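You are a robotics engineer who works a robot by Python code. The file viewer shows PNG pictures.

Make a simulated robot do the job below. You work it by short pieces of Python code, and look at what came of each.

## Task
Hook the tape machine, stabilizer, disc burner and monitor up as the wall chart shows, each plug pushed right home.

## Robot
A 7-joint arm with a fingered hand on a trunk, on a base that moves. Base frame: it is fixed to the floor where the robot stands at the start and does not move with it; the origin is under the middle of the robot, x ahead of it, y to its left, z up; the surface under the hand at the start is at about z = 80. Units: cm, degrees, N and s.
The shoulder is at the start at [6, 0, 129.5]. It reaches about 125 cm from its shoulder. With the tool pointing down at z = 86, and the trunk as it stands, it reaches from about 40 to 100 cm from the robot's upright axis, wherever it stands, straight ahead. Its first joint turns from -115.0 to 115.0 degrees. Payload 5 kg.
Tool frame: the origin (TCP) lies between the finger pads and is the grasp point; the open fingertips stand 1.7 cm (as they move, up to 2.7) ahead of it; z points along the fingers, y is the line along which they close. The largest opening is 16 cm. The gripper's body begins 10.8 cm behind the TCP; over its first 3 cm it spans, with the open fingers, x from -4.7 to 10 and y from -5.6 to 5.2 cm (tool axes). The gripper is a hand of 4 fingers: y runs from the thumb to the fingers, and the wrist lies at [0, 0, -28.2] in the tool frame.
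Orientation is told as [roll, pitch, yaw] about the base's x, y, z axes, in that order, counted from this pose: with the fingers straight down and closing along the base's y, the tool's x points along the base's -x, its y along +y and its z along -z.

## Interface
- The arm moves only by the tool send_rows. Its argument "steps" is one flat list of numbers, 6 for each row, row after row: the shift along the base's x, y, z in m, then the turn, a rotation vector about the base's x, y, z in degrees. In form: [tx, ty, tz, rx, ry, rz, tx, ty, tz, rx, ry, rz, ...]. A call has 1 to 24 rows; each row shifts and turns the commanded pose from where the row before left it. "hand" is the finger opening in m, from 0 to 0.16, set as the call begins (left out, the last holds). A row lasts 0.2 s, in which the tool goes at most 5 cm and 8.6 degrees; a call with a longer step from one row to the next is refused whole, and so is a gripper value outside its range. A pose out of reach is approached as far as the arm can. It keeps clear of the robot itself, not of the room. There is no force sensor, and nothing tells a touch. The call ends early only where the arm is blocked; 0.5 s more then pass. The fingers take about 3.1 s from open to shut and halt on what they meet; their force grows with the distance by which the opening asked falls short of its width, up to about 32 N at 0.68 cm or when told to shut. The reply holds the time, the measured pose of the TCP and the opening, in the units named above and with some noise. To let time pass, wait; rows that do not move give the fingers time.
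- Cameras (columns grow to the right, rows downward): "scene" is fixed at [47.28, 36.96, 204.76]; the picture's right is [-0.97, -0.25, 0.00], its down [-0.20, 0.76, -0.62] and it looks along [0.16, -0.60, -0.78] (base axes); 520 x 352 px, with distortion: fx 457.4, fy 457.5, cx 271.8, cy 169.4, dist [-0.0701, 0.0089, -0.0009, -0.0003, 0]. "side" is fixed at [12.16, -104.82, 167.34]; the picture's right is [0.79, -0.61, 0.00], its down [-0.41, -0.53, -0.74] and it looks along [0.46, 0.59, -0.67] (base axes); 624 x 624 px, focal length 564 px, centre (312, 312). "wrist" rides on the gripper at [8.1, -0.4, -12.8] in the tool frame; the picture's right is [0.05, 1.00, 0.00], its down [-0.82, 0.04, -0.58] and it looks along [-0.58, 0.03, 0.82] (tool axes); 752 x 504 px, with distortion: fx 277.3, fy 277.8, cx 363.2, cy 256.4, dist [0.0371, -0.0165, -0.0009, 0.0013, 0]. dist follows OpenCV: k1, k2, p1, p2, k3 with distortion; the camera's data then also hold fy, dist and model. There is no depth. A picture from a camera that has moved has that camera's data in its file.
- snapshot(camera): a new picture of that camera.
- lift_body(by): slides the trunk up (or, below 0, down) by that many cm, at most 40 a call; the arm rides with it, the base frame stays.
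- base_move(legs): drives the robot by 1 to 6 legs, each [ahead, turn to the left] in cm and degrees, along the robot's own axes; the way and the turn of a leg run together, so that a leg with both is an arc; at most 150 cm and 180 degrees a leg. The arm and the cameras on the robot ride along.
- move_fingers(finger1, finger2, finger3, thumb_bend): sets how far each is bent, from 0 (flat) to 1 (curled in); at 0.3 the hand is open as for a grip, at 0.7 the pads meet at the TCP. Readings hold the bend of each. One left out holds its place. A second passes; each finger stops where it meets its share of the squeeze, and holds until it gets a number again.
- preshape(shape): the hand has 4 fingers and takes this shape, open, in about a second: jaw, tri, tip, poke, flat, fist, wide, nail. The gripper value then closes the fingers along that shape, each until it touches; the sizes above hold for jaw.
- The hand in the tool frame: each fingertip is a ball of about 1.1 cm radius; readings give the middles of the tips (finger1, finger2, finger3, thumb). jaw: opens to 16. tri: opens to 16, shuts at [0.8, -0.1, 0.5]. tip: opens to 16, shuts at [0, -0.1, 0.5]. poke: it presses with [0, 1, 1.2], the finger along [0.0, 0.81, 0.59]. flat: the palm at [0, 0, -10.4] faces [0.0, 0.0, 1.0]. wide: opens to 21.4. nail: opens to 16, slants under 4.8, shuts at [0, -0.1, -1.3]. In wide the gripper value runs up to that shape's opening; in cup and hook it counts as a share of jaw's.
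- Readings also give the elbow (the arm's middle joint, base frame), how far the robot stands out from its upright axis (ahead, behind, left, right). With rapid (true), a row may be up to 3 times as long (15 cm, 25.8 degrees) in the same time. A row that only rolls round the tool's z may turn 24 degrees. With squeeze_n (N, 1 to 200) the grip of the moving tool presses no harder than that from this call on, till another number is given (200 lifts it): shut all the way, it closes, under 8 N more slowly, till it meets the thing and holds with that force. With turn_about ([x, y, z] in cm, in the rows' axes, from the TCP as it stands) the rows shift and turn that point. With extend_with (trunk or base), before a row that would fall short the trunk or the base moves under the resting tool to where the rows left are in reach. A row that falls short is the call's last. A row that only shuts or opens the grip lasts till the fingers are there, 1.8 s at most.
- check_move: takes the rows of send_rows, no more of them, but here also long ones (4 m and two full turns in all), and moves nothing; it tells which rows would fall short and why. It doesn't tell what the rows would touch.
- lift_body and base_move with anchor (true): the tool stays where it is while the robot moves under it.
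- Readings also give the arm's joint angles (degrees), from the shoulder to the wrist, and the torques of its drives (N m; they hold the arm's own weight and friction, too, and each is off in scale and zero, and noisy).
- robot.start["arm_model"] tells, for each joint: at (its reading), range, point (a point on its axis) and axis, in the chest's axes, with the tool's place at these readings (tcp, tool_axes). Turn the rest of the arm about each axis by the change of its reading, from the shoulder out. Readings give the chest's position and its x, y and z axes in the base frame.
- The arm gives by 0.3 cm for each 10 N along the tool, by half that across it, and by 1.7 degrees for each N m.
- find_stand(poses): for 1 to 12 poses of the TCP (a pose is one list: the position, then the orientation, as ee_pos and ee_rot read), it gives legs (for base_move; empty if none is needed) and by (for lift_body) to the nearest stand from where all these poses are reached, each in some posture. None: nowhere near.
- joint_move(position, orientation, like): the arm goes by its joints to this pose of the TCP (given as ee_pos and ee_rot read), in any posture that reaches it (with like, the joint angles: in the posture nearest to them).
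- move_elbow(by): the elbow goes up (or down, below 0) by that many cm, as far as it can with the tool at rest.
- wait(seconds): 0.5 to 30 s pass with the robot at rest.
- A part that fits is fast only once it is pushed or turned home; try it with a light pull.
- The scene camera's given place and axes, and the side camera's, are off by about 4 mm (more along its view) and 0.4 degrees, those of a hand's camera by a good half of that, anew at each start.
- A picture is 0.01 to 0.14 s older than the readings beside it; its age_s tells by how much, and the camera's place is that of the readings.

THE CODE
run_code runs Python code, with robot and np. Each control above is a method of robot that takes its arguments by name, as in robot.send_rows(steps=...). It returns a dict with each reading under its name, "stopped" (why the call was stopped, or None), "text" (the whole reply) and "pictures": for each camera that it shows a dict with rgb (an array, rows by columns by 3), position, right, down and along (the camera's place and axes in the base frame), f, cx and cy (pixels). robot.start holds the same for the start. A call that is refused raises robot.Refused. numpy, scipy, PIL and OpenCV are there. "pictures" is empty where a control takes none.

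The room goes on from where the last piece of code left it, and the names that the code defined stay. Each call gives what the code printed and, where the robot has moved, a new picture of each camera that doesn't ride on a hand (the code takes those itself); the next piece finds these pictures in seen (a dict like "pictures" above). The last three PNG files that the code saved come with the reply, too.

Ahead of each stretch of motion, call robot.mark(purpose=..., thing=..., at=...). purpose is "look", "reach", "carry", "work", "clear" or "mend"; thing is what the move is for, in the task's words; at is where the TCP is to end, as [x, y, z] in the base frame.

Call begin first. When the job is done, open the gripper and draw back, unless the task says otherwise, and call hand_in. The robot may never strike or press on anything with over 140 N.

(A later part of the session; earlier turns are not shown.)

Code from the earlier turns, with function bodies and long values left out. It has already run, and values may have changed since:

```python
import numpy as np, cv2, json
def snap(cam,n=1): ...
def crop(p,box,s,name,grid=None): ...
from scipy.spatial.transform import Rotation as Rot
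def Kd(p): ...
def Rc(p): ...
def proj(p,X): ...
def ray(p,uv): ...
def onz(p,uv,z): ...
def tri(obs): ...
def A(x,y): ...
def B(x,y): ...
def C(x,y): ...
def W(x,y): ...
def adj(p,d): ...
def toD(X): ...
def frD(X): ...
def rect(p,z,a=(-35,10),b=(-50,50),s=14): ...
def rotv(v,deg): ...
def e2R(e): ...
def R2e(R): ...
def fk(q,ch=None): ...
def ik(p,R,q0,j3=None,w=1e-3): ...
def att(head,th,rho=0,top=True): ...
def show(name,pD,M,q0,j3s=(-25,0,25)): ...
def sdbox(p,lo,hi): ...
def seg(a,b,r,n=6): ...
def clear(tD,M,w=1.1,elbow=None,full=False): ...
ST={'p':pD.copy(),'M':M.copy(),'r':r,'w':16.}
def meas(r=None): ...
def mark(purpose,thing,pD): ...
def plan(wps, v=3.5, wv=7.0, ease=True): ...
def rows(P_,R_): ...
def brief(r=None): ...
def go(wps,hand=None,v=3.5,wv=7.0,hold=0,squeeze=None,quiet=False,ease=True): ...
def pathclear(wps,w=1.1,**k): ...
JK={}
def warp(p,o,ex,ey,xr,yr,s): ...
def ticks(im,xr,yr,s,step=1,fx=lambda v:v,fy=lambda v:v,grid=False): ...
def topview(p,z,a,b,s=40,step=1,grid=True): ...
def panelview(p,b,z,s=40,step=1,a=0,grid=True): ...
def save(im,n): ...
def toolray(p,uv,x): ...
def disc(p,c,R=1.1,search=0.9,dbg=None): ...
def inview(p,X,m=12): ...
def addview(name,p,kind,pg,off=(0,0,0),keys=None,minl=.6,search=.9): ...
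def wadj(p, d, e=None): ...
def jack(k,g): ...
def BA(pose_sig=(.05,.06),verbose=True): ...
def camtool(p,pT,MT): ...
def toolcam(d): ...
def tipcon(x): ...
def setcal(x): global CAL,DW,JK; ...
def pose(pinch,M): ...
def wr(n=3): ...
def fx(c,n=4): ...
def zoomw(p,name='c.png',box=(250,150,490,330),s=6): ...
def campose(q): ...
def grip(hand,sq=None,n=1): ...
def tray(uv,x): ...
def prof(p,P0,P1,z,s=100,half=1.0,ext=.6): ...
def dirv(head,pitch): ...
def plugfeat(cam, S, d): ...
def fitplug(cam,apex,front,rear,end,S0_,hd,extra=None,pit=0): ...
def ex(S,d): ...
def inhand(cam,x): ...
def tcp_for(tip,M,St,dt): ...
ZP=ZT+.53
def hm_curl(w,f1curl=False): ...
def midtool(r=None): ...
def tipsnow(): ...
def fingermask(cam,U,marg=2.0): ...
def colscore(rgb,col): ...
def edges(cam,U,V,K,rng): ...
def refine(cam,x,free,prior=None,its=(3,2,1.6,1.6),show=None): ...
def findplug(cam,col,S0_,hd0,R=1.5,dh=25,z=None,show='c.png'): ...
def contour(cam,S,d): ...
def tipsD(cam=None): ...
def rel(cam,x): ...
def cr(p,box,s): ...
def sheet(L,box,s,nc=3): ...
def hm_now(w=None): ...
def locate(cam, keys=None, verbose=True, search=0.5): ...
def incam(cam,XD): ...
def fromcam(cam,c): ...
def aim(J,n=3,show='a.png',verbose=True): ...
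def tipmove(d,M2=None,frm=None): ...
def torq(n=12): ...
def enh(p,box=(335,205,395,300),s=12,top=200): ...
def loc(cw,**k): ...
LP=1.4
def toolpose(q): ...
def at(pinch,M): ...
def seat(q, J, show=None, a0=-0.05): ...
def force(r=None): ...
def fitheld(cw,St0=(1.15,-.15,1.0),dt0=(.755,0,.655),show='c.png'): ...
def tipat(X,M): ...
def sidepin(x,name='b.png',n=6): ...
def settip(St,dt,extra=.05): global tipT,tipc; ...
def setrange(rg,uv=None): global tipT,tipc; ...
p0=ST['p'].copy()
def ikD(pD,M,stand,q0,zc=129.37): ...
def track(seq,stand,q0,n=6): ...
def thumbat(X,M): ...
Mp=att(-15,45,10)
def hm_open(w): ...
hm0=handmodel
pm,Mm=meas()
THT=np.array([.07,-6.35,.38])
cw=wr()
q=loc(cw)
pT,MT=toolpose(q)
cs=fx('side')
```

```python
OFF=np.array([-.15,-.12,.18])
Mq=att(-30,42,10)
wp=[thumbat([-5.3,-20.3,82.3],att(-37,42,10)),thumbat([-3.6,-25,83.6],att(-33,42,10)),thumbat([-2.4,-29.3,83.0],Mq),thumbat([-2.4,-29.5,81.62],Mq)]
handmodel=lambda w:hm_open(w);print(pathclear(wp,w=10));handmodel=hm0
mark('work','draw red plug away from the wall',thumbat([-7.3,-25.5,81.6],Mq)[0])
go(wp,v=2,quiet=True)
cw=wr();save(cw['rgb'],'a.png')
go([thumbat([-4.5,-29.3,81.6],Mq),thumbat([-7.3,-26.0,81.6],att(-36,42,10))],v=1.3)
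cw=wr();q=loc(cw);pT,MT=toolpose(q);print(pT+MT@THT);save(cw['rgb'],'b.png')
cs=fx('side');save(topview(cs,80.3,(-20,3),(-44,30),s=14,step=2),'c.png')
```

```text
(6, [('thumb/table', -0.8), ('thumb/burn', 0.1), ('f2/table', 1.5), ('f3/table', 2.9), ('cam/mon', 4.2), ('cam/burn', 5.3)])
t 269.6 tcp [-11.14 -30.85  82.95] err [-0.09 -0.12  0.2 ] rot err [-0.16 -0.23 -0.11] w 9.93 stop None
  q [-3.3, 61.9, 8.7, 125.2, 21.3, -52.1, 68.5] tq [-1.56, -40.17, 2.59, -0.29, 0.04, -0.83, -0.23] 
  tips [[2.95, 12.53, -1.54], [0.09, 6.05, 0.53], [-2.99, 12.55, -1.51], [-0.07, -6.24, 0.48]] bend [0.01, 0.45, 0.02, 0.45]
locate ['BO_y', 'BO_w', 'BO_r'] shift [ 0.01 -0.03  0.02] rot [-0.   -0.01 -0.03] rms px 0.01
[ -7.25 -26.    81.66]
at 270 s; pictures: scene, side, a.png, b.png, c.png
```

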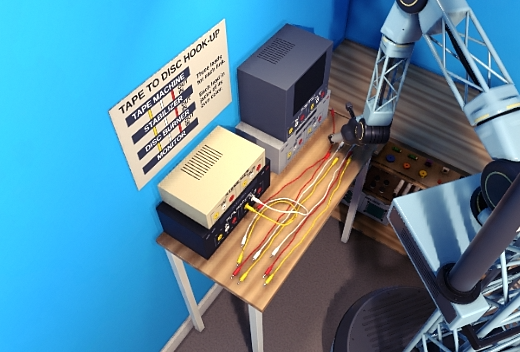

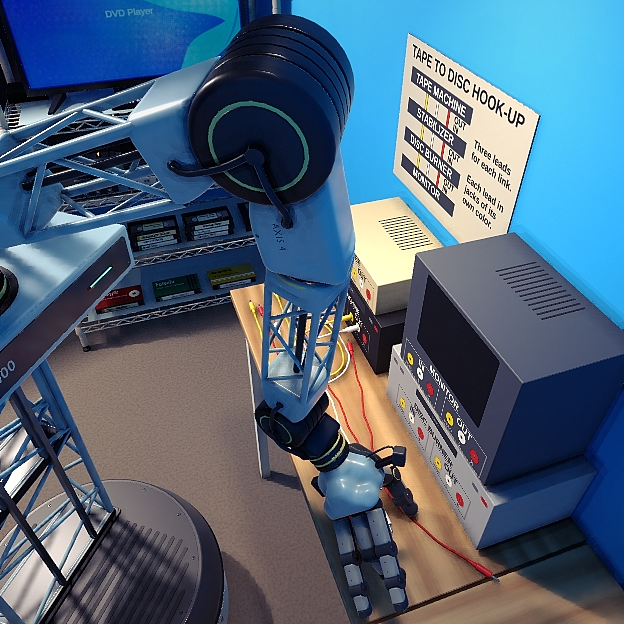

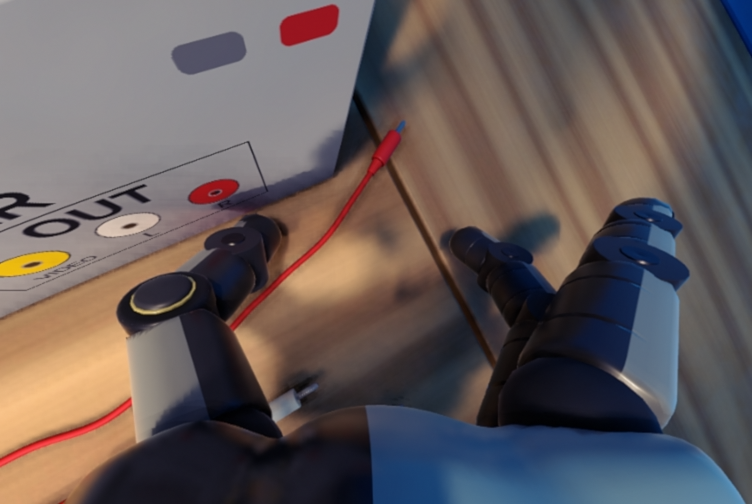

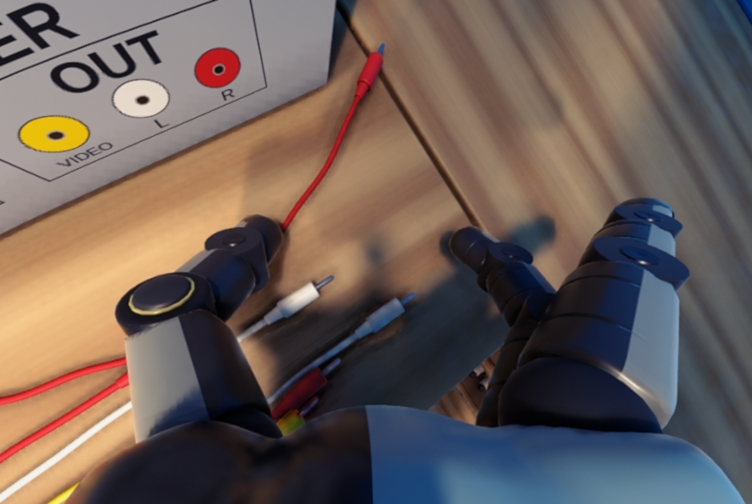

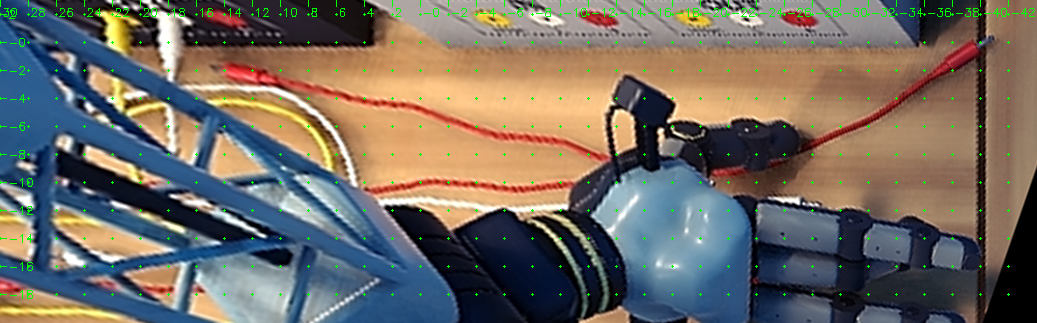

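```python
x=findplug(q,'r',(-.2,-38.7),-60)
def hm_open(w):
    h=w/2+1.3
    m={'thumb':np.array(seg([0,-h,.4],[0,-h-1.1,-2.2],1.35,5)+seg([0,-h-1.1,-2.2],[0,-h-2.7,-7],1.6,6)+seg([0,-h-2.7,-7],[0,-4.5,-11],1.8,5)),'f2':np.array(seg([0,h-.2,.5],[0,h+2.2,-4],1.15,6))}
    n=hm_now(1.5);m.update({k:v for k,v in n.items() if k not in('thumb','f2')});return m
handmodel=lambda w:hm_open(w)
for h in (-10,0,10):
    Mq=att(h,42,10)
    for X in ([1.9,-38,81.6],[0,-37.8,81.6]): print(h,clear(*thumbat(X,Mq),10,full=True)[:5])
handmodel=hm0
save(topview(q,80.5,(-14,5),(-44,-22),s=30,step=2),'b.png')
```

```text
plug r [ -0.54 -39.46  80.61 -57.44   0.  ] score 0.91 {'body': -0.18, 'rear': 0.05, 'apex': -0.3, 'rel': -0.34, 'pin': 0.13, 'front': 0.43}
-10 [('thumb/burn', -1.4), ('thumb/table', -0.1), ('f2/table', 2.2), ('f3/table', 2.9), ('palm/burn', 2.9)]
-10 [('thumb/burn', -0.4), ('thumb/table', -0.1), ('f2/table', 2.2), ('f3/table', 2.9), ('palm/burn', 4.6)]
0 [('thumb/burn', -0.9), ('thumb/table', -0.1), ('f2/table', 2.2), ('f3/table', 2.9), ('palm/burn', 3.5)]
0 [('thumb/table', -0.1), ('thumb/burn', 0.0), ('f2/table', 2.2), ('f3/table', 2.9), ('palm/burn', 5.0)]
10 [('thumb/burn', -0.3), ('thumb/table', -0.1), ('f2/table', 2.2), ('f3/table', 2.9), ('palm/burn', 4.1)]
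10 [('thumb/table', -0.1), ('thumb/burn', 0.4), ('f2/table', 2.2), ('f3/table', 2.9), ('palm/burn', 5.4)]
at 270 s; pictures: c.png, b.png
```

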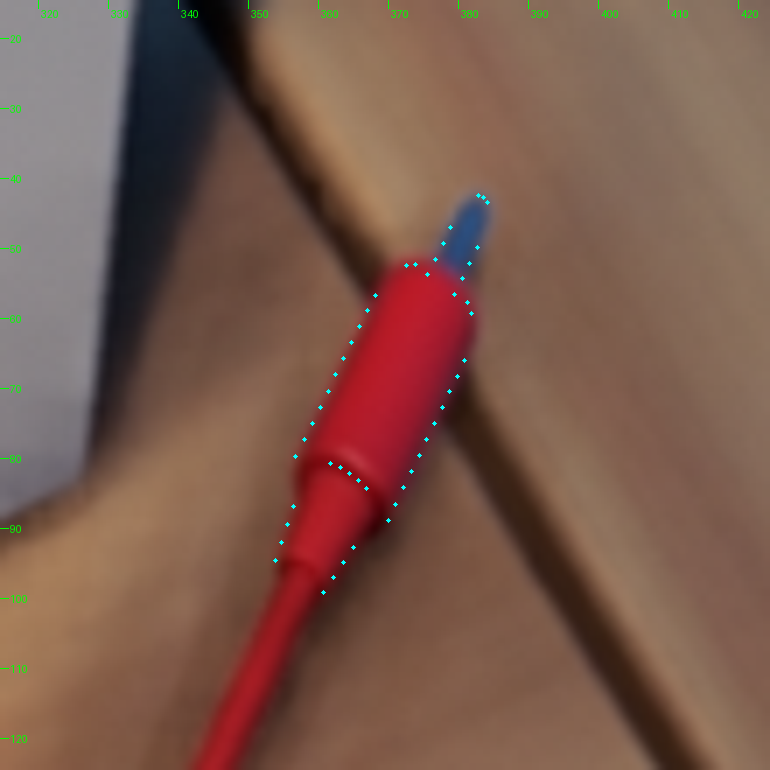

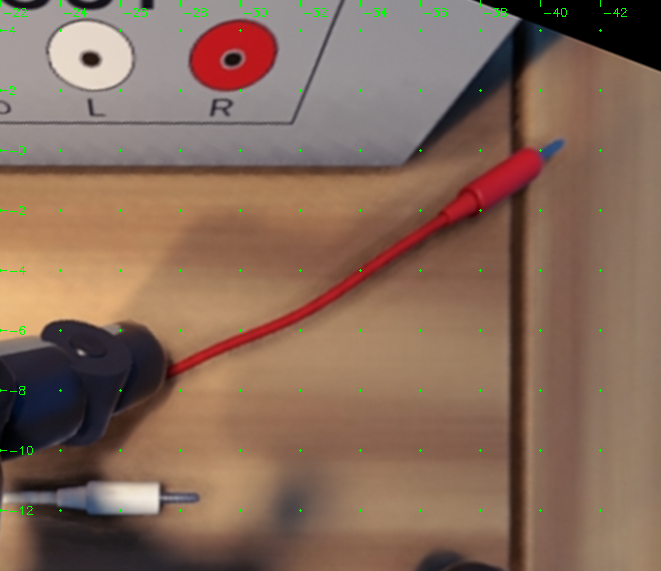

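```python
Mq=att(3,42,10)
wp=[thumbat([-6.0,-26.5,83.2],att(-33,42,10)),thumbat([-3.0,-36,84.2],att(-8,42,10)),thumbat([1.2,-38.9,83.2],Mq),thumbat([1.3,-38.9,81.65],Mq)]
wp2=[thumbat([-1,-38.6,81.65],Mq),thumbat([-7.3,-38.2,81.65],att(-25,42,10))]
handmodel=lambda w:hm_open(w);print(pathclear(wp,w=10));print(clear(*wp[-1],10),clear(*wp2[0],10));handmodel=hm0
mark('work','roll red plug away from the wall',wp2[-1][0])
go(wp,v=2.2,quiet=True)
cw=wr();save(cw['rgb'],'a.png')
go(wp2,v=1.3)
cw=wr();save(cw['rgb'],'b.png')
cs=fx('side');save(topview(cs,80.3,(-20,3),(-48,26),s=14,step=2),'c.png')
```

```text
(9, [('thumb/table', -0.0), ('thumb/burn', 0.2), ('f2/table', 2.3), ('f3/table', 2.9), ('palm/burn', 4.7), ('thumb/mon', 5.1)])
[('thumb/table', -0.0), ('thumb/burn', 0.3), ('f2/table', 2.3)] [('thumb/table', -0.0), ('thumb/burn', 1.4), ('f2/table', 2.3)]
t 275.4 tcp [-10.07 -43.69  82.91] err [-0.02 -0.11  0.11] rot err [ 0.06 -0.2   0.02] w 10.0 stop None
  q [11.0, 62.4, 7.5, 115.1, -3.0, -39.7, 65.9] tq [0.26, -43.11, 2.93, -3.03, 0.05, -0.8, -0.37] 
  tips [[2.95, 12.53, -1.54], [0.09, 6.05, 0.53], [-2.99, 12.55, -1.51], [-0.07, -6.34, 0.37]] bend [0.01, 0.45, 0.02, 0.45]
at 275 s; pictures: scene, side, a.png, b.png, c.png
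```

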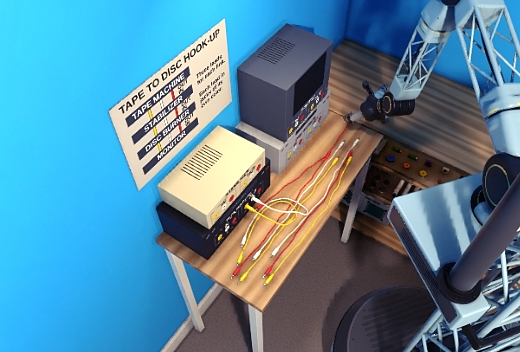

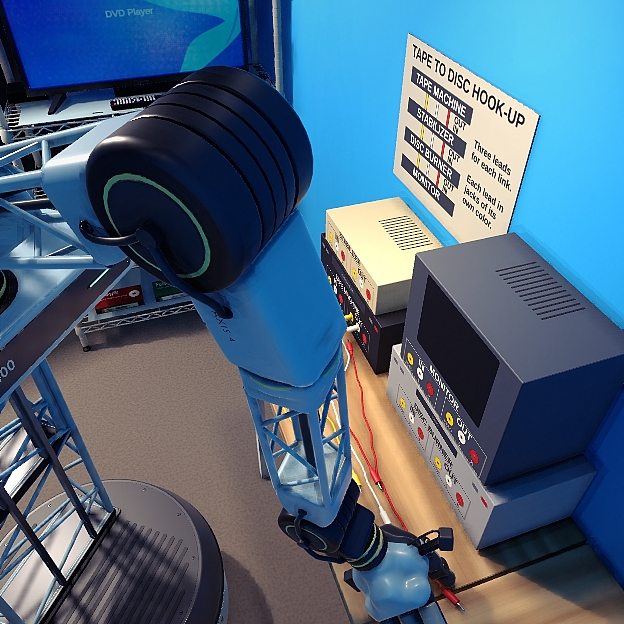

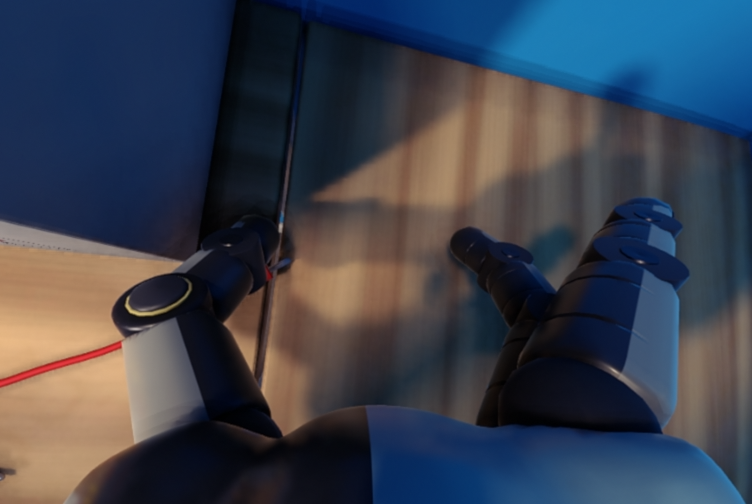

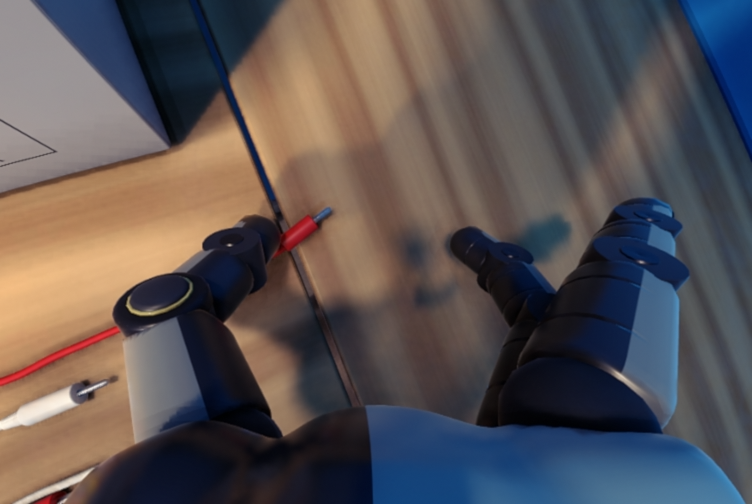

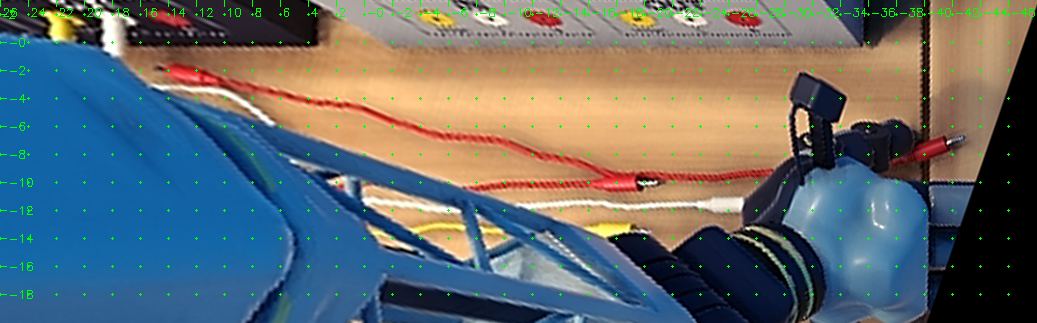

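```python
x=findplug(cw,'r',(-7.3,-41),-72)
def pinchof(x,beh=2.3,z=81.3): P=x[:3]-dirv(x[3],0)*beh;P[2]=z;return P
OFF=np.array([-.05,-.1,.1])
hd=max(x[3],-70);Mk=att(hd,42,8.5);P=pinchof(x)
print(P,clear(*at(P,Mk),1.5,full=True))
wp=[thumbat([-6.2,-37.9,83.6],att(-30,42,10)),at(P+[0,0,3.2],Mk)]
print(pathclear(wp,w=6))
mark('reach','red plug',at(P,Mk)[0])
go(wp[:1],v=1.5,quiet=True)
go(wp[1:],hand=1.5,v=2,wv=5,hold=2)
cw=wr();x=findplug(cw,'r',x[:2],x[3]);rel(cw,x);save(cw['rgb'],'b.png')
```

```text
plug r [ -7.21 -41.65  80.61 -71.65   0.  ] score 0.82 {'body': -0.1, 'rear': 0.67, 'apex': 0.31, 'rel': -0.01, 'pin': 0.05, 'front': -0.12}
[ -7.93 -39.47  81.3 ] [('thumb/table', -0.3), ('f2/table', 0.1), ('f3/table', 0.1), ('thumb/burn', 0.9), ('palm/burn', 3.0), ('palm/mon', 3.3), ('f1/table', 4.1), ('cam/burn', 4.6)]
(9, [('thumb/burn', -0.2), ('thumb/table', 2.5), ('palm/burn', 3.0), ('palm/mon', 3.0), ('f3/table', 3.3), ('f2/table', 3.6)])
t 279.3 tcp [ -7.8  -40.21  83.51] err [0.08 0.05 0.  ] rot err [ 0.06 -0.03 -0.22] w 1.52 stop None
  q [-11.4, 62.6, 2.3, 107.3, 64.9, -39.2, 62.6] tq [-0.16, -47.05, 1.15, -5.22, -0.18, -1.37, -0.15] 
  tips [[2.95, 12.53, -1.54], [-0.05, 1.67, -1.29], [-3.01, 12.32, -1.32], [-0.04, -2.03, -1.41]] bend [0.01, 0.72, 0.02, 0.57]
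plug r [ -8.64 -41.18  80.61 -48.33   0.  ] score 0.12 {'body': -0.02, 'rear': -1.03, 'apex': -1.34, 'rel': 0.43, 'pin': 0.36, 'front': -0.59}
   thumb behind shoulder 0.23  left 3.47  above 3.58
   finger behind shoulder 1.53  left 0.04  above 4.02
at 279 s; pictures: scene, side, c.png, b.png
```

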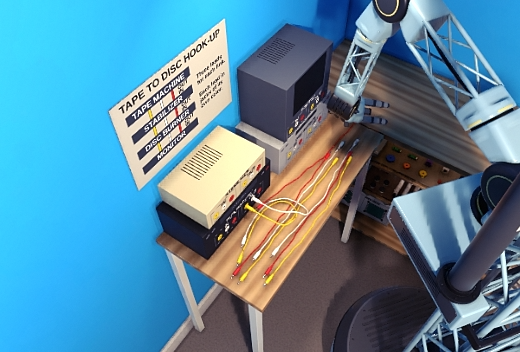

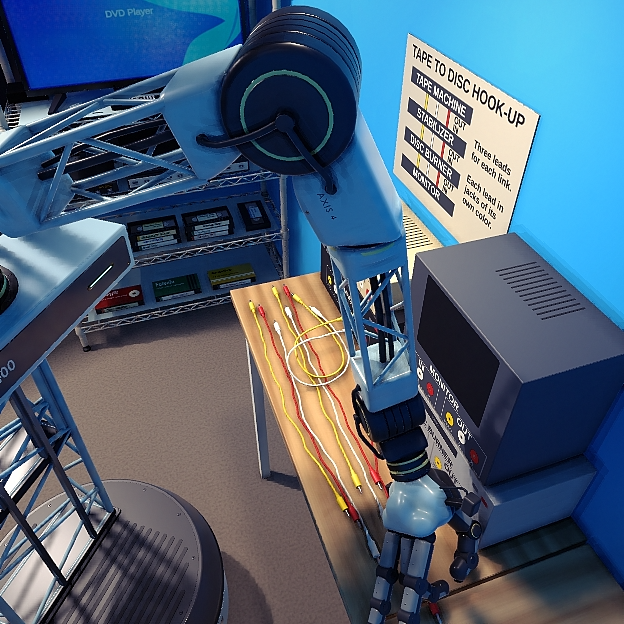

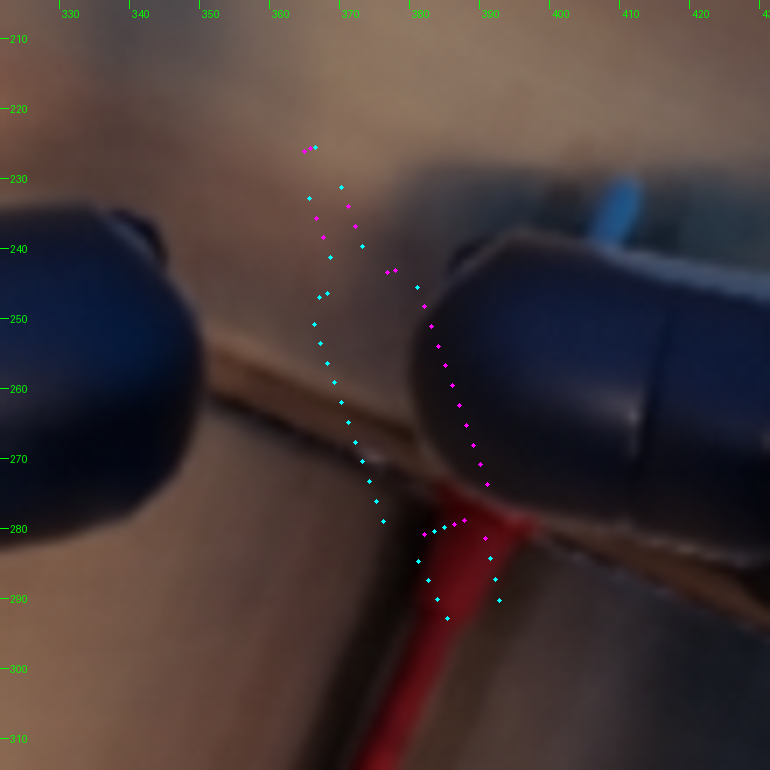

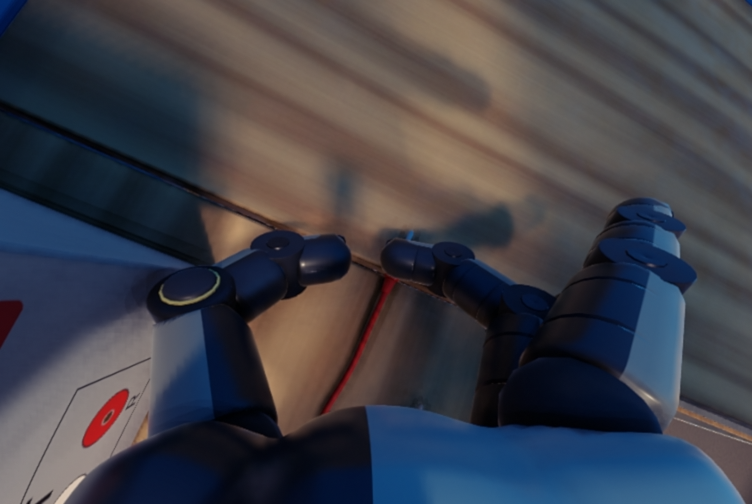

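```python
A=toD(onz(cw,(411.7,230.0),ZP));B=toD(onz(cw,(384.5,292),ZP));print(A,B,np.linalg.norm(A-B))
d=(A-B)/np.linalg.norm(A-B);hd=np.degrees(np.arctan2(d[1],d[0]));S=A-d*LP;x=np.array([*S,hd,0]);print(x)
for h in (-75,-80,-85): print(h,clear(*at(pinchof(x),att(h,42,8.5)),1.5,full=True)[:6])
save(topview(cw,80.5,(-18,0),(-48,-28),s=30,step=2),'b.png')
```

```text
[-10.78 -43.28  80.61] [-10.53 -38.6   80.61] 4.690721731401916
[-10.71 -41.88  80.61 -93.03   0.  ]
-75 [('thumb/table', -0.3), ('f2/table', 0.1), ('f3/table', 0.2), ('thumb/burn', 3.1), ('f1/table', 4.1), ('palm/burn', 5.0)]
-80 [('thumb/table', -0.3), ('f2/table', 0.1), ('f3/table', 0.2), ('thumb/burn', 2.7), ('f1/table', 4.1), ('palm/burn', 4.5)]
-85 [('thumb/table', -0.3), ('f2/table', 0.1), ('f3/table', 0.2), ('thumb/burn', 2.5), ('wrist/mon', 3.2), ('palm/burn', 3.8)]
at 279 s; pictures: b.png
```

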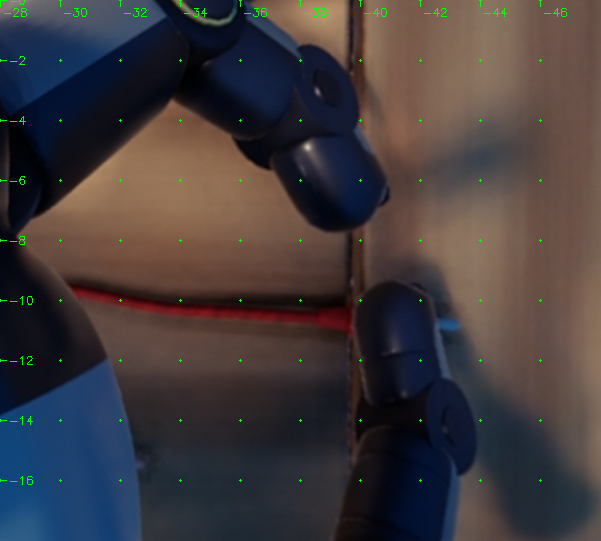

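```python
OFF=np.array([.05,.03,.02])
Mk=att(-84,42,8.5);P=pinchof(x)
mark('reach','red plug',at(P,Mk)[0])
go([at(P+[0,0,2.4],Mk),at(P+[0,0,1.0],Mk)],v=1.5,wv=5)
cw=wr();x=findplug(cw,'r',x[:2],x[3]);rel(cw,x);print(tipsD())
```

```text
t 280.8 tcp [-10.75 -40.45  81.4 ] err [0.1  0.03 0.01] rot err [-0.16 -0.02 -0.29] w 1.56 stop None
  q [-11.7, 65.5, 3.0, 103.6, 80.4, -42.6, 60.9] tq [-0.26, -48.84, 0.56, -4.72, -0.25, -1.52, -0.03] 
  tips [[2.95, 12.53, -1.54], [0.04, 1.78, -1.23], [-3.01, 12.32, -1.32], [-0.04, -2.03, -1.41]] bend [0.01, 0.71, 0.02, 0.57]
plug r [-10.76 -41.7   80.61 -93.3    0.  ] score 0.93 {'body': 0.19, 'apex': -0.32, 'rel': 0.12, 'pin': -0.1, 'front': 0.27}
   thumb behind shoulder 2.61  left 1.87  above 1.58
   finger behind shoulder 1.85  left -1.84  above 2.07
[[-22.51 -42.78  86.34]
 [-12.44 -39.82  82.59]
 [-23.34 -38.57  82.19]
 [ -8.7  -39.26  82.11]]
at 281 s; pictures: scene, side, c.png
```

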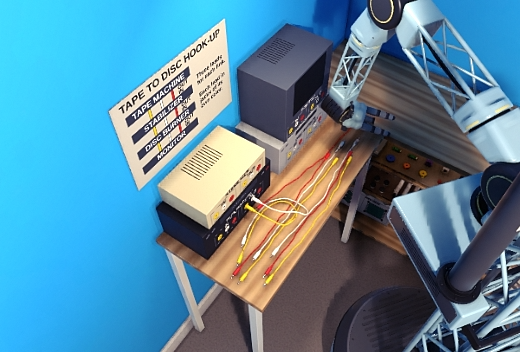

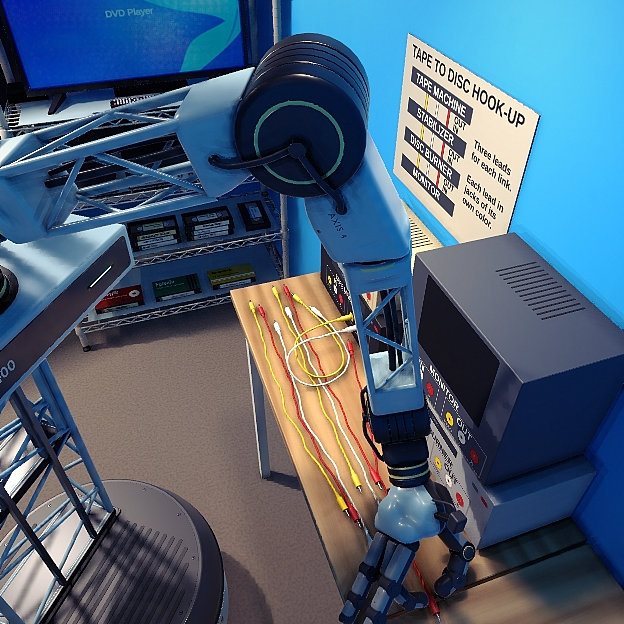

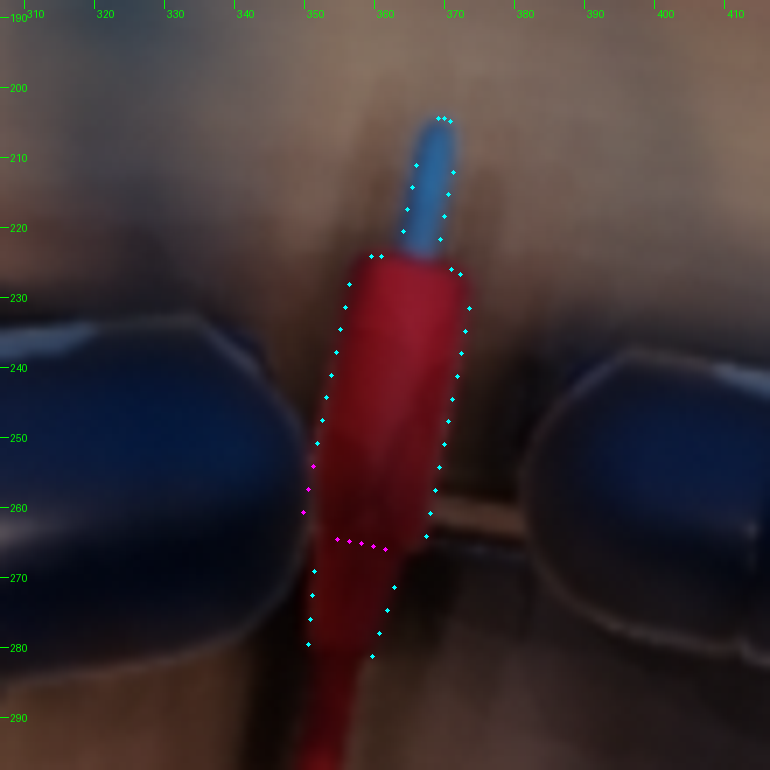

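```python
P=pinchof(x,2.25);OFF=np.array([.08,.03,.02])
M1=att(-89,42,7.5);M2=att(-90,42,0.5)
wp=[at(P+[-.3,0,.3],M1),at(P+[-1.9,0,.3],att(-90,42,4)),at(P+[-2.0,0,.25],M2)]
for w in wp: print(clear(*w,1.5,full=True)[:4])
go(wp,v=.8,wv=3,hold=1)
cw=wr();x=findplug(cw,'r',x[:2]+[-1.7,0],x[3]);rel(cw,x);print(tipsD())
```

```text
[('thumb/table', 0.1), ('f2/table', 0.4), ('f3/table', 0.5), ('wrist/mon', 2.7)]
[('thumb/table', 0.1), ('f2/table', 0.3), ('f3/table', 0.9), ('f1/table', 4.1)]
[('thumb/table', 0.2), ('f2/table', 0.2), ('f3/table', 0.4), ('f1/table', 3.6)]
t 282.6 tcp [-12.96 -40.39  80.47] err [-0.07 -0.06 -0.13] rot err [ 0.3  -0.05 -0.19] w 1.56 stop None
  q [-10.4, 65.1, 2.7, 107.2, 73.2, -41.2, 77.0] tq [-0.8, -46.7, 0.9, -4.85, -0.06, -1.4, -0.14] 
  tips [[2.95, 12.53, -1.54], [0.04, 1.78, -1.23], [-3.01, 12.32, -1.32], [-0.04, -2.03, -1.41]] bend [0.01, 0.71, 0.02, 0.57]
plug r [-12.61 -41.66  80.61 -98.56   0.  ] score 0.77 {'body': -0.01, 'rear': -0.32, 'apex': -0.19, 'rel': -0.01, 'pin': 0.0, 'front': 0.29}
   thumb behind shoulder 2.39  left 1.38  above 1.03
   finger behind shoulder 1.66  left -2.37  above 0.99
[[-25.47 -41.52  83.68]
 [-14.73 -39.59  81.43]
 [-25.28 -37.22  79.55]
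 [-10.92 -39.43  81.48]]
at 283 s; pictures: scene, side, c.png
```

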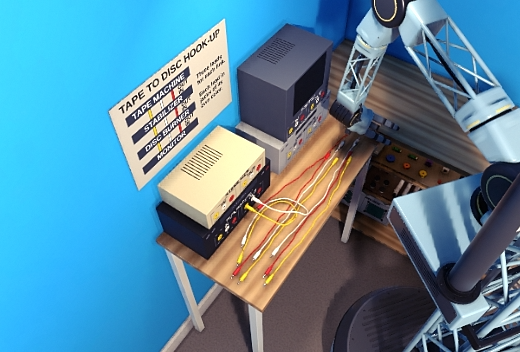

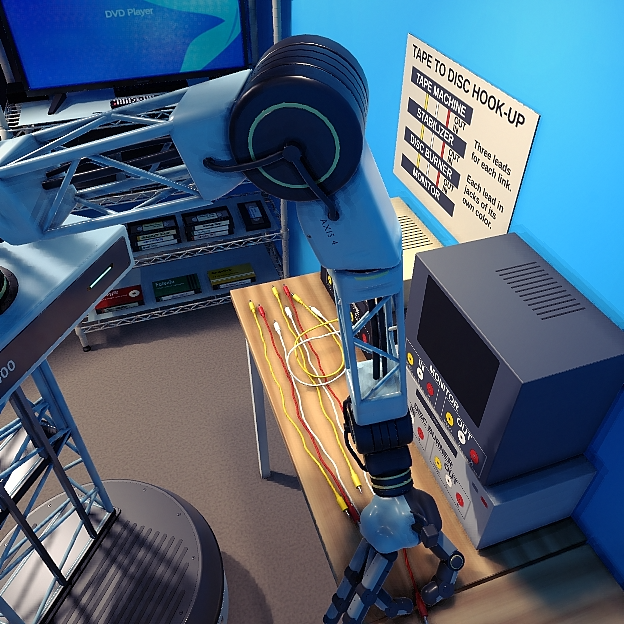

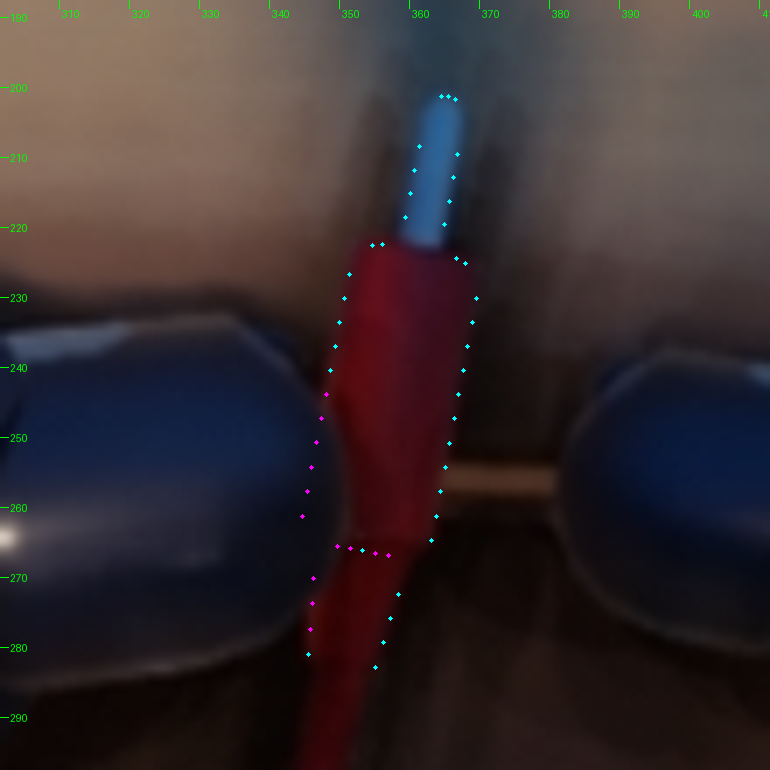

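```python
def readn(n=6):
    P=[];T=[];Ms=[];F=[]
    for i in range(n):
        r=robot.snapshot(camera='scene')
        if 'ee_pos' not in r: print(r.keys());return
        p,M=meas(r);P.append(p);Ms.append(M);T.append(r['joint torques']);F.append(r['fingertips'])
    return np.mean(P,0),Rot.from_matrix(np.array(Ms)).mean().as_matrix(),np.mean(T,0),np.mean(F,0),np.std(P,0)
def logz():
    p,M,T,F,sd=readn();print('err',p-ST['p'],'sd',sd,'tq',T[[1,3,4,5]],'z f/t',(p+M@F[1])[2].round(2),(p+M@F[3])[2].round(2),'tips',F[1],F[3])
logz()
p0=ST['p'].copy()
for dz in (.2,.4):
    go([(p0+[.3,0,-dz],M2)],v=.4,quiet=True);logz()
cw=wr();x=findplug(cw,'r',x[:2],x[3]);rel(cw,x)
```

```text
dict_keys(['stopped', 'text', 'taken', 'pictures'])
Traceback (most recent call last):
  File "code154", line 10, in <module>
    logz()
    ~~~~^^
  File "code154", line 9, in logz
    p,M,T,F,sd=readn();print('err',p-ST['p'],'sd',sd,'tq',T[[1,3,4,5]],'z f/t',(p+M@F[1])[2].round(2),(p+M@F[3])[2].round(2),'tips',F[1],F[3])
    ^^^^^^^^^^
TypeError: cannot unpack non-iterable NoneType object
at 283 s; pictures: none, as the robot has not moved
```

```python
def logz():
    r=ST['r'];p,M=meas(r);F=np.array(r['fingertips']);T=np.array(r['joint torques'])
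    print('err',p-ST['p'],'rot',np.degrees(Rot.from_matrix(M@ST['M'].T).as_rotvec()),'tq',T[[1,3,4,5]],'z f/t',(p+M@F[1])[2].round(2),(p+M@F[3])[2].round(2),'tips',F[1],F[3],'w',r['grip_width'])
logz()
p0=ST['p'].copy()
for dz in (.2,.42):
    go([(p0+[.3,0,-dz],M2)],v=.4,quiet=True);logz()
cw=wr();x=findplug(cw,'r',x[:2],x[3]);rel(cw,x)
```

```text
err [-0.07 -0.06 -0.13] rot [ 0.3  -0.05 -0.19] tq [-46.7   -4.85  -0.06  -1.4 ] z f/t 81.43 81.48 tips [ 0.04  1.78 -1.23] [-0.04 -2.03 -1.41] w 1.56
err [-0.08 -0.05  0.06] rot [ 0.3   0.1  -0.13] tq [-47.69  -4.32  -0.22  -1.23] z f/t 81.42 81.46 tips [ 0.04  1.78 -1.23] [-0.04 -2.03 -1.41] w 1.56
err [0.03 0.02 0.18] rot [ 0.39  0.4  -0.09] tq [-45.25  -3.81  -0.1   -0.93] z f/t 81.33 81.36 tips [ 0.04  1.78 -1.23] [-0.04 -2.03 -1.41] w 1.6
plug r [-12.69 -41.49  80.61 -96.88   0.  ] score 0.75 {'body': 0.21, 'apex': -0.22, 'rel': 0.07, 'pin': -0.0, 'front': 0.56}
   thumb behind shoulder 2.49  left 1.86  above 0.73
   finger behind shoulder 1.87  left -1.91  above 0.70
at 284 s; pictures: scene, side, c.png
```

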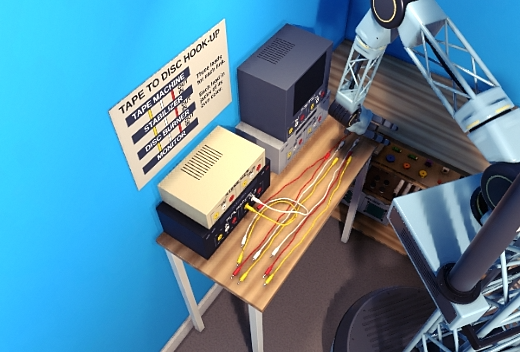

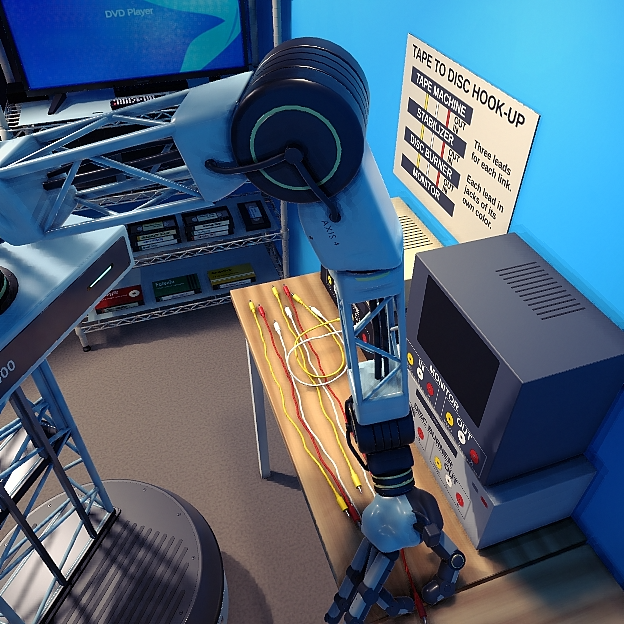

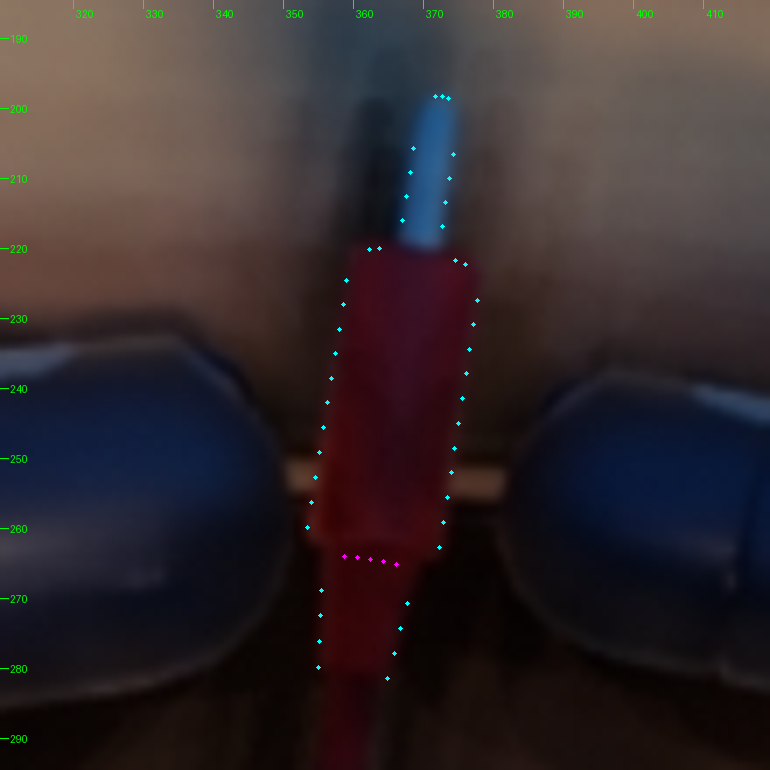

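```python
grip(0,12)
cw=wr();ims=[enh(cw,(325,190,405,300),6,160)]
mark('carry','red plug to Tape OUT',at([-3.3,JK['TO_r'][1],85.4],att(0,42,-9))[0])
p0=ST['p'].copy()
go([(p0+[0,0,1.2],att(-90,42,3)),(p0+[.8,1.2,3.5],att(-86,42,8))],v=.9,wv=4,squeeze=18)
ST['r']=robot.move_fingers(finger1=0.0,finger3=0.0);brief()
cw=wr();ims.append(enh(cw,(325,190,405,300),6,160));save(np.hstack(ims),'a.png')
xh,St,dt=fitheld(cw);settip(St,dt,0)
```

```text
t 285.4 tcp [-12.78 -40.17  80.5 ] err [-0.19  0.15  0.32] rot err [ 0.49  0.47 -0.06] w 0.37 stop None
  q [-10.5, 65.4, 2.8, 106.7, 74.0, -41.1, 76.0] tq [-1.77, -46.42, 3.1, -5.83, -0.46, -0.69, 0.12] 
  tips [[2.96, 11.23, -0.45], [0.03, 1.13, -1.24], [-2.96, 11.84, -0.91], [-0.06, -1.55, -1.36]] bend [0.13, 0.74, 0.08, 0.87]
t 287.1 tcp [-11.65 -39.16  83.9 ] err [ 0.13 -0.04  0.22] rot err [-0.18 -0.12 -0.06] w 0.16 stop None
  q [-12.6, 62.4, 3.0, 106.7, 82.6, -42.8, 61.7] tq [-0.06, -46.36, 0.79, -5.1, -0.15, -1.48, -0.09] 
  tips [[3.04, 9.43, 0.51], [-0.05, 1.09, -0.99], [-3.0, 9.46, 0.42], [0.02, -1.52, -1.43]] bend [0.27, 0.74, 0.26, 0.86]
t 288.1 tcp [-11.67 -39.17  83.88] err [ 0.11 -0.04  0.2 ] rot err [-0.17 -0.19  0.01] w 12.49 stop None
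  q [-12.6, 62.5, 3.0, 106.6, 82.6, -42.8, 61.7] tq [-0.42, -46.0, 1.53, -5.63, -0.12, -1.49, -0.22] 
  tips [[3.01, 12.1, -1.05], [-0.05, 1.09, -0.99], [-3.03, 11.97, -1.07], [0.02, -1.52, -1.43]] bend [0.04, 0.74, 0.06, 0.86]
held [-11.63 -40.67  83.48 -86.42   0.77] sd [0.03 0.06 0.17 0.37 1.5 ] {'body': -0.04, 'rear': 1.24, 'apex': -0.01, 'rel': -0.19, 'pin': 0.03, 'front': 0.07} 
  St [ 0.97 -0.1   1.24] dt [0.75 0.   0.66] beta 48.6 yaw 0.3
tip range 16.59 [[366.1  196.63]]
at 288 s; pictures: scene, side, a.png, c.png
```

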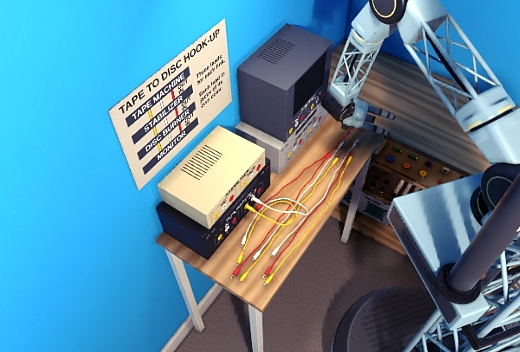

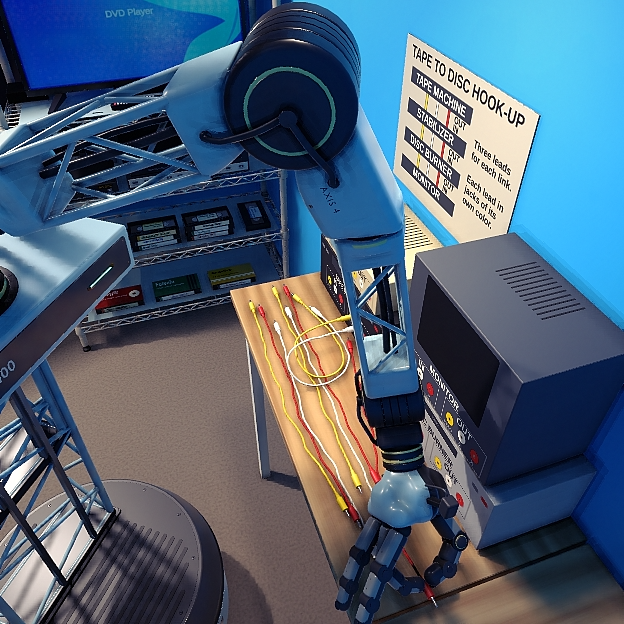

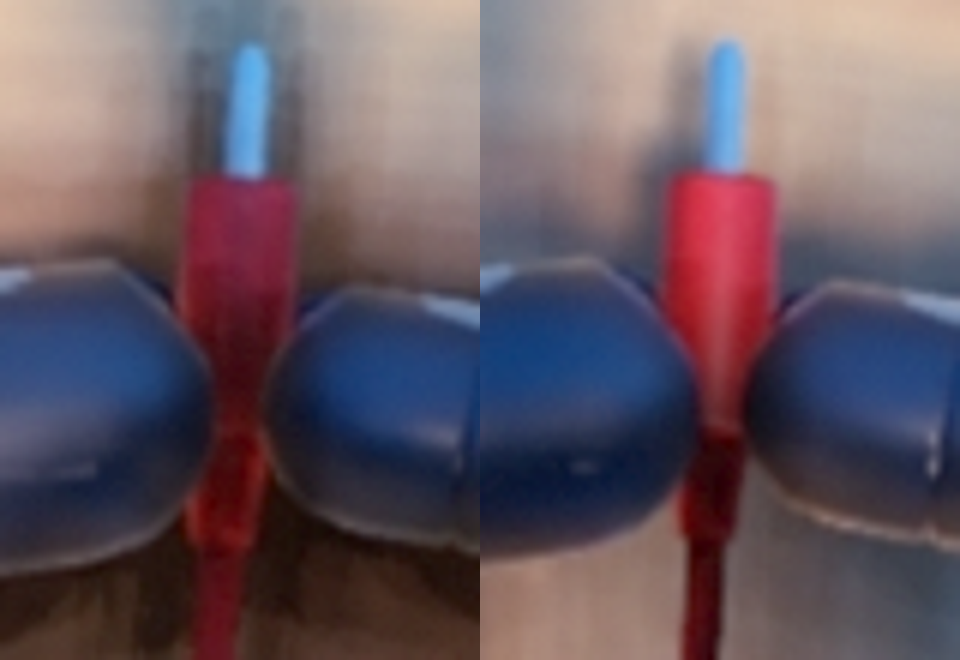

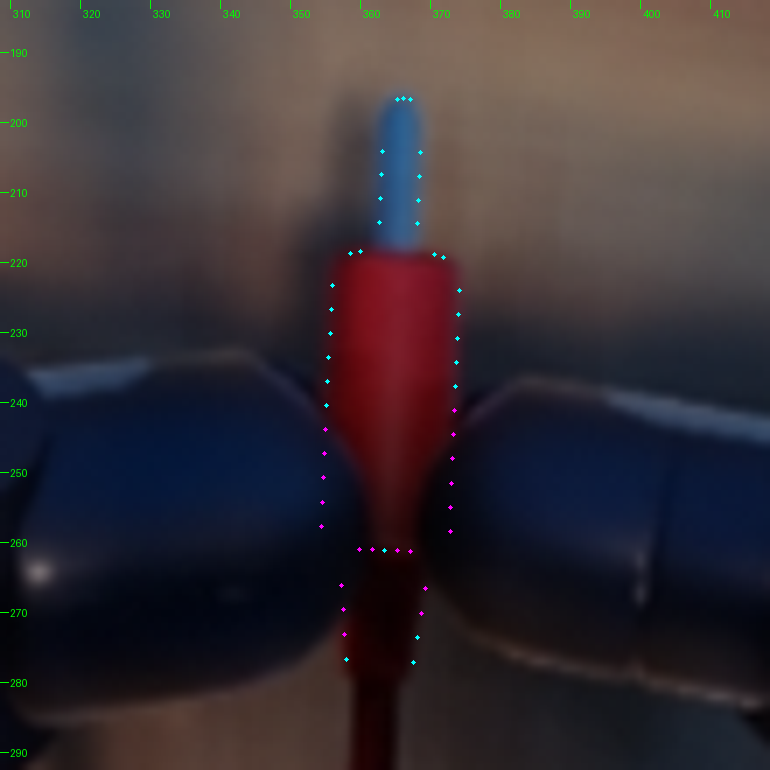

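```python
Mk=att(-84,42,7.5);P=np.array([-10.3,-38.0,81.45])
mark('mend','red plug',at(P,Mk)[0])
go([at(P+[0,0,.8],Mk),at(P,Mk)],v=1.0,quiet=True);logz()
grip(1.2,200)
cw=wr();x=findplug(cw,'r',P[:2]+dirv(-84,0)[:2]*2.2,-84);rel(cw,x)
def relv(cam,x):
    tp=tipsD(cam);d=dirv(x[3],0);n=np.array([-d[1],d[0],0]);S=x[:3];m=(tp[1]+tp[3])/2
    return (S-m)@d,(m-S)@n,m[2]-S[2]
print(relv(cw,x))
```

```text
err [ 0.02 -0.2   0.18] rot [ 0.02  0.2  -0.46] tq [-47.11  -4.42  -0.2   -1.34] z f/t 81.55 81.57 tips [-0.05  1.09 -0.99] [ 0.02 -1.52 -1.43] w 12.22
t 291.1 tcp [-10.56 -39.09  80.71] err [ 0.02 -0.2   0.18] rot err [ 0.11  0.22 -0.46] w 1.28 stop None
  q [-13.0, 66.0, 2.9, 104.0, 80.0, -42.3, 63.2] tq [-0.23, -46.8, 0.19, -5.41, -0.18, -1.33, -0.14] 
  tips [[2.96, 12.22, -1.23], [0.05, 1.61, -1.19], [-3.05, 12.34, -1.29], [0.01, -1.9, -1.38]] bend [0.03, 0.72, 0.02, 0.58]
plug r [-10.23 -40.36  80.61 -85.2    0.  ] score 0.83 {'body': 0.08, 'rear': 0.43, 'apex': -0.19, 'rel': 0.28, 'pin': -0.0, 'front': 0.24}
   thumb behind shoulder 2.38  left 1.85  above 0.84
   finger behind shoulder 2.18  left -1.64  above 1.19
(np.float64(2.2777841234045337), np.float64(0.10361770034910804), np.float64(1.014362334991219))
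at 291 s; pictures: scene, side, c.png
```

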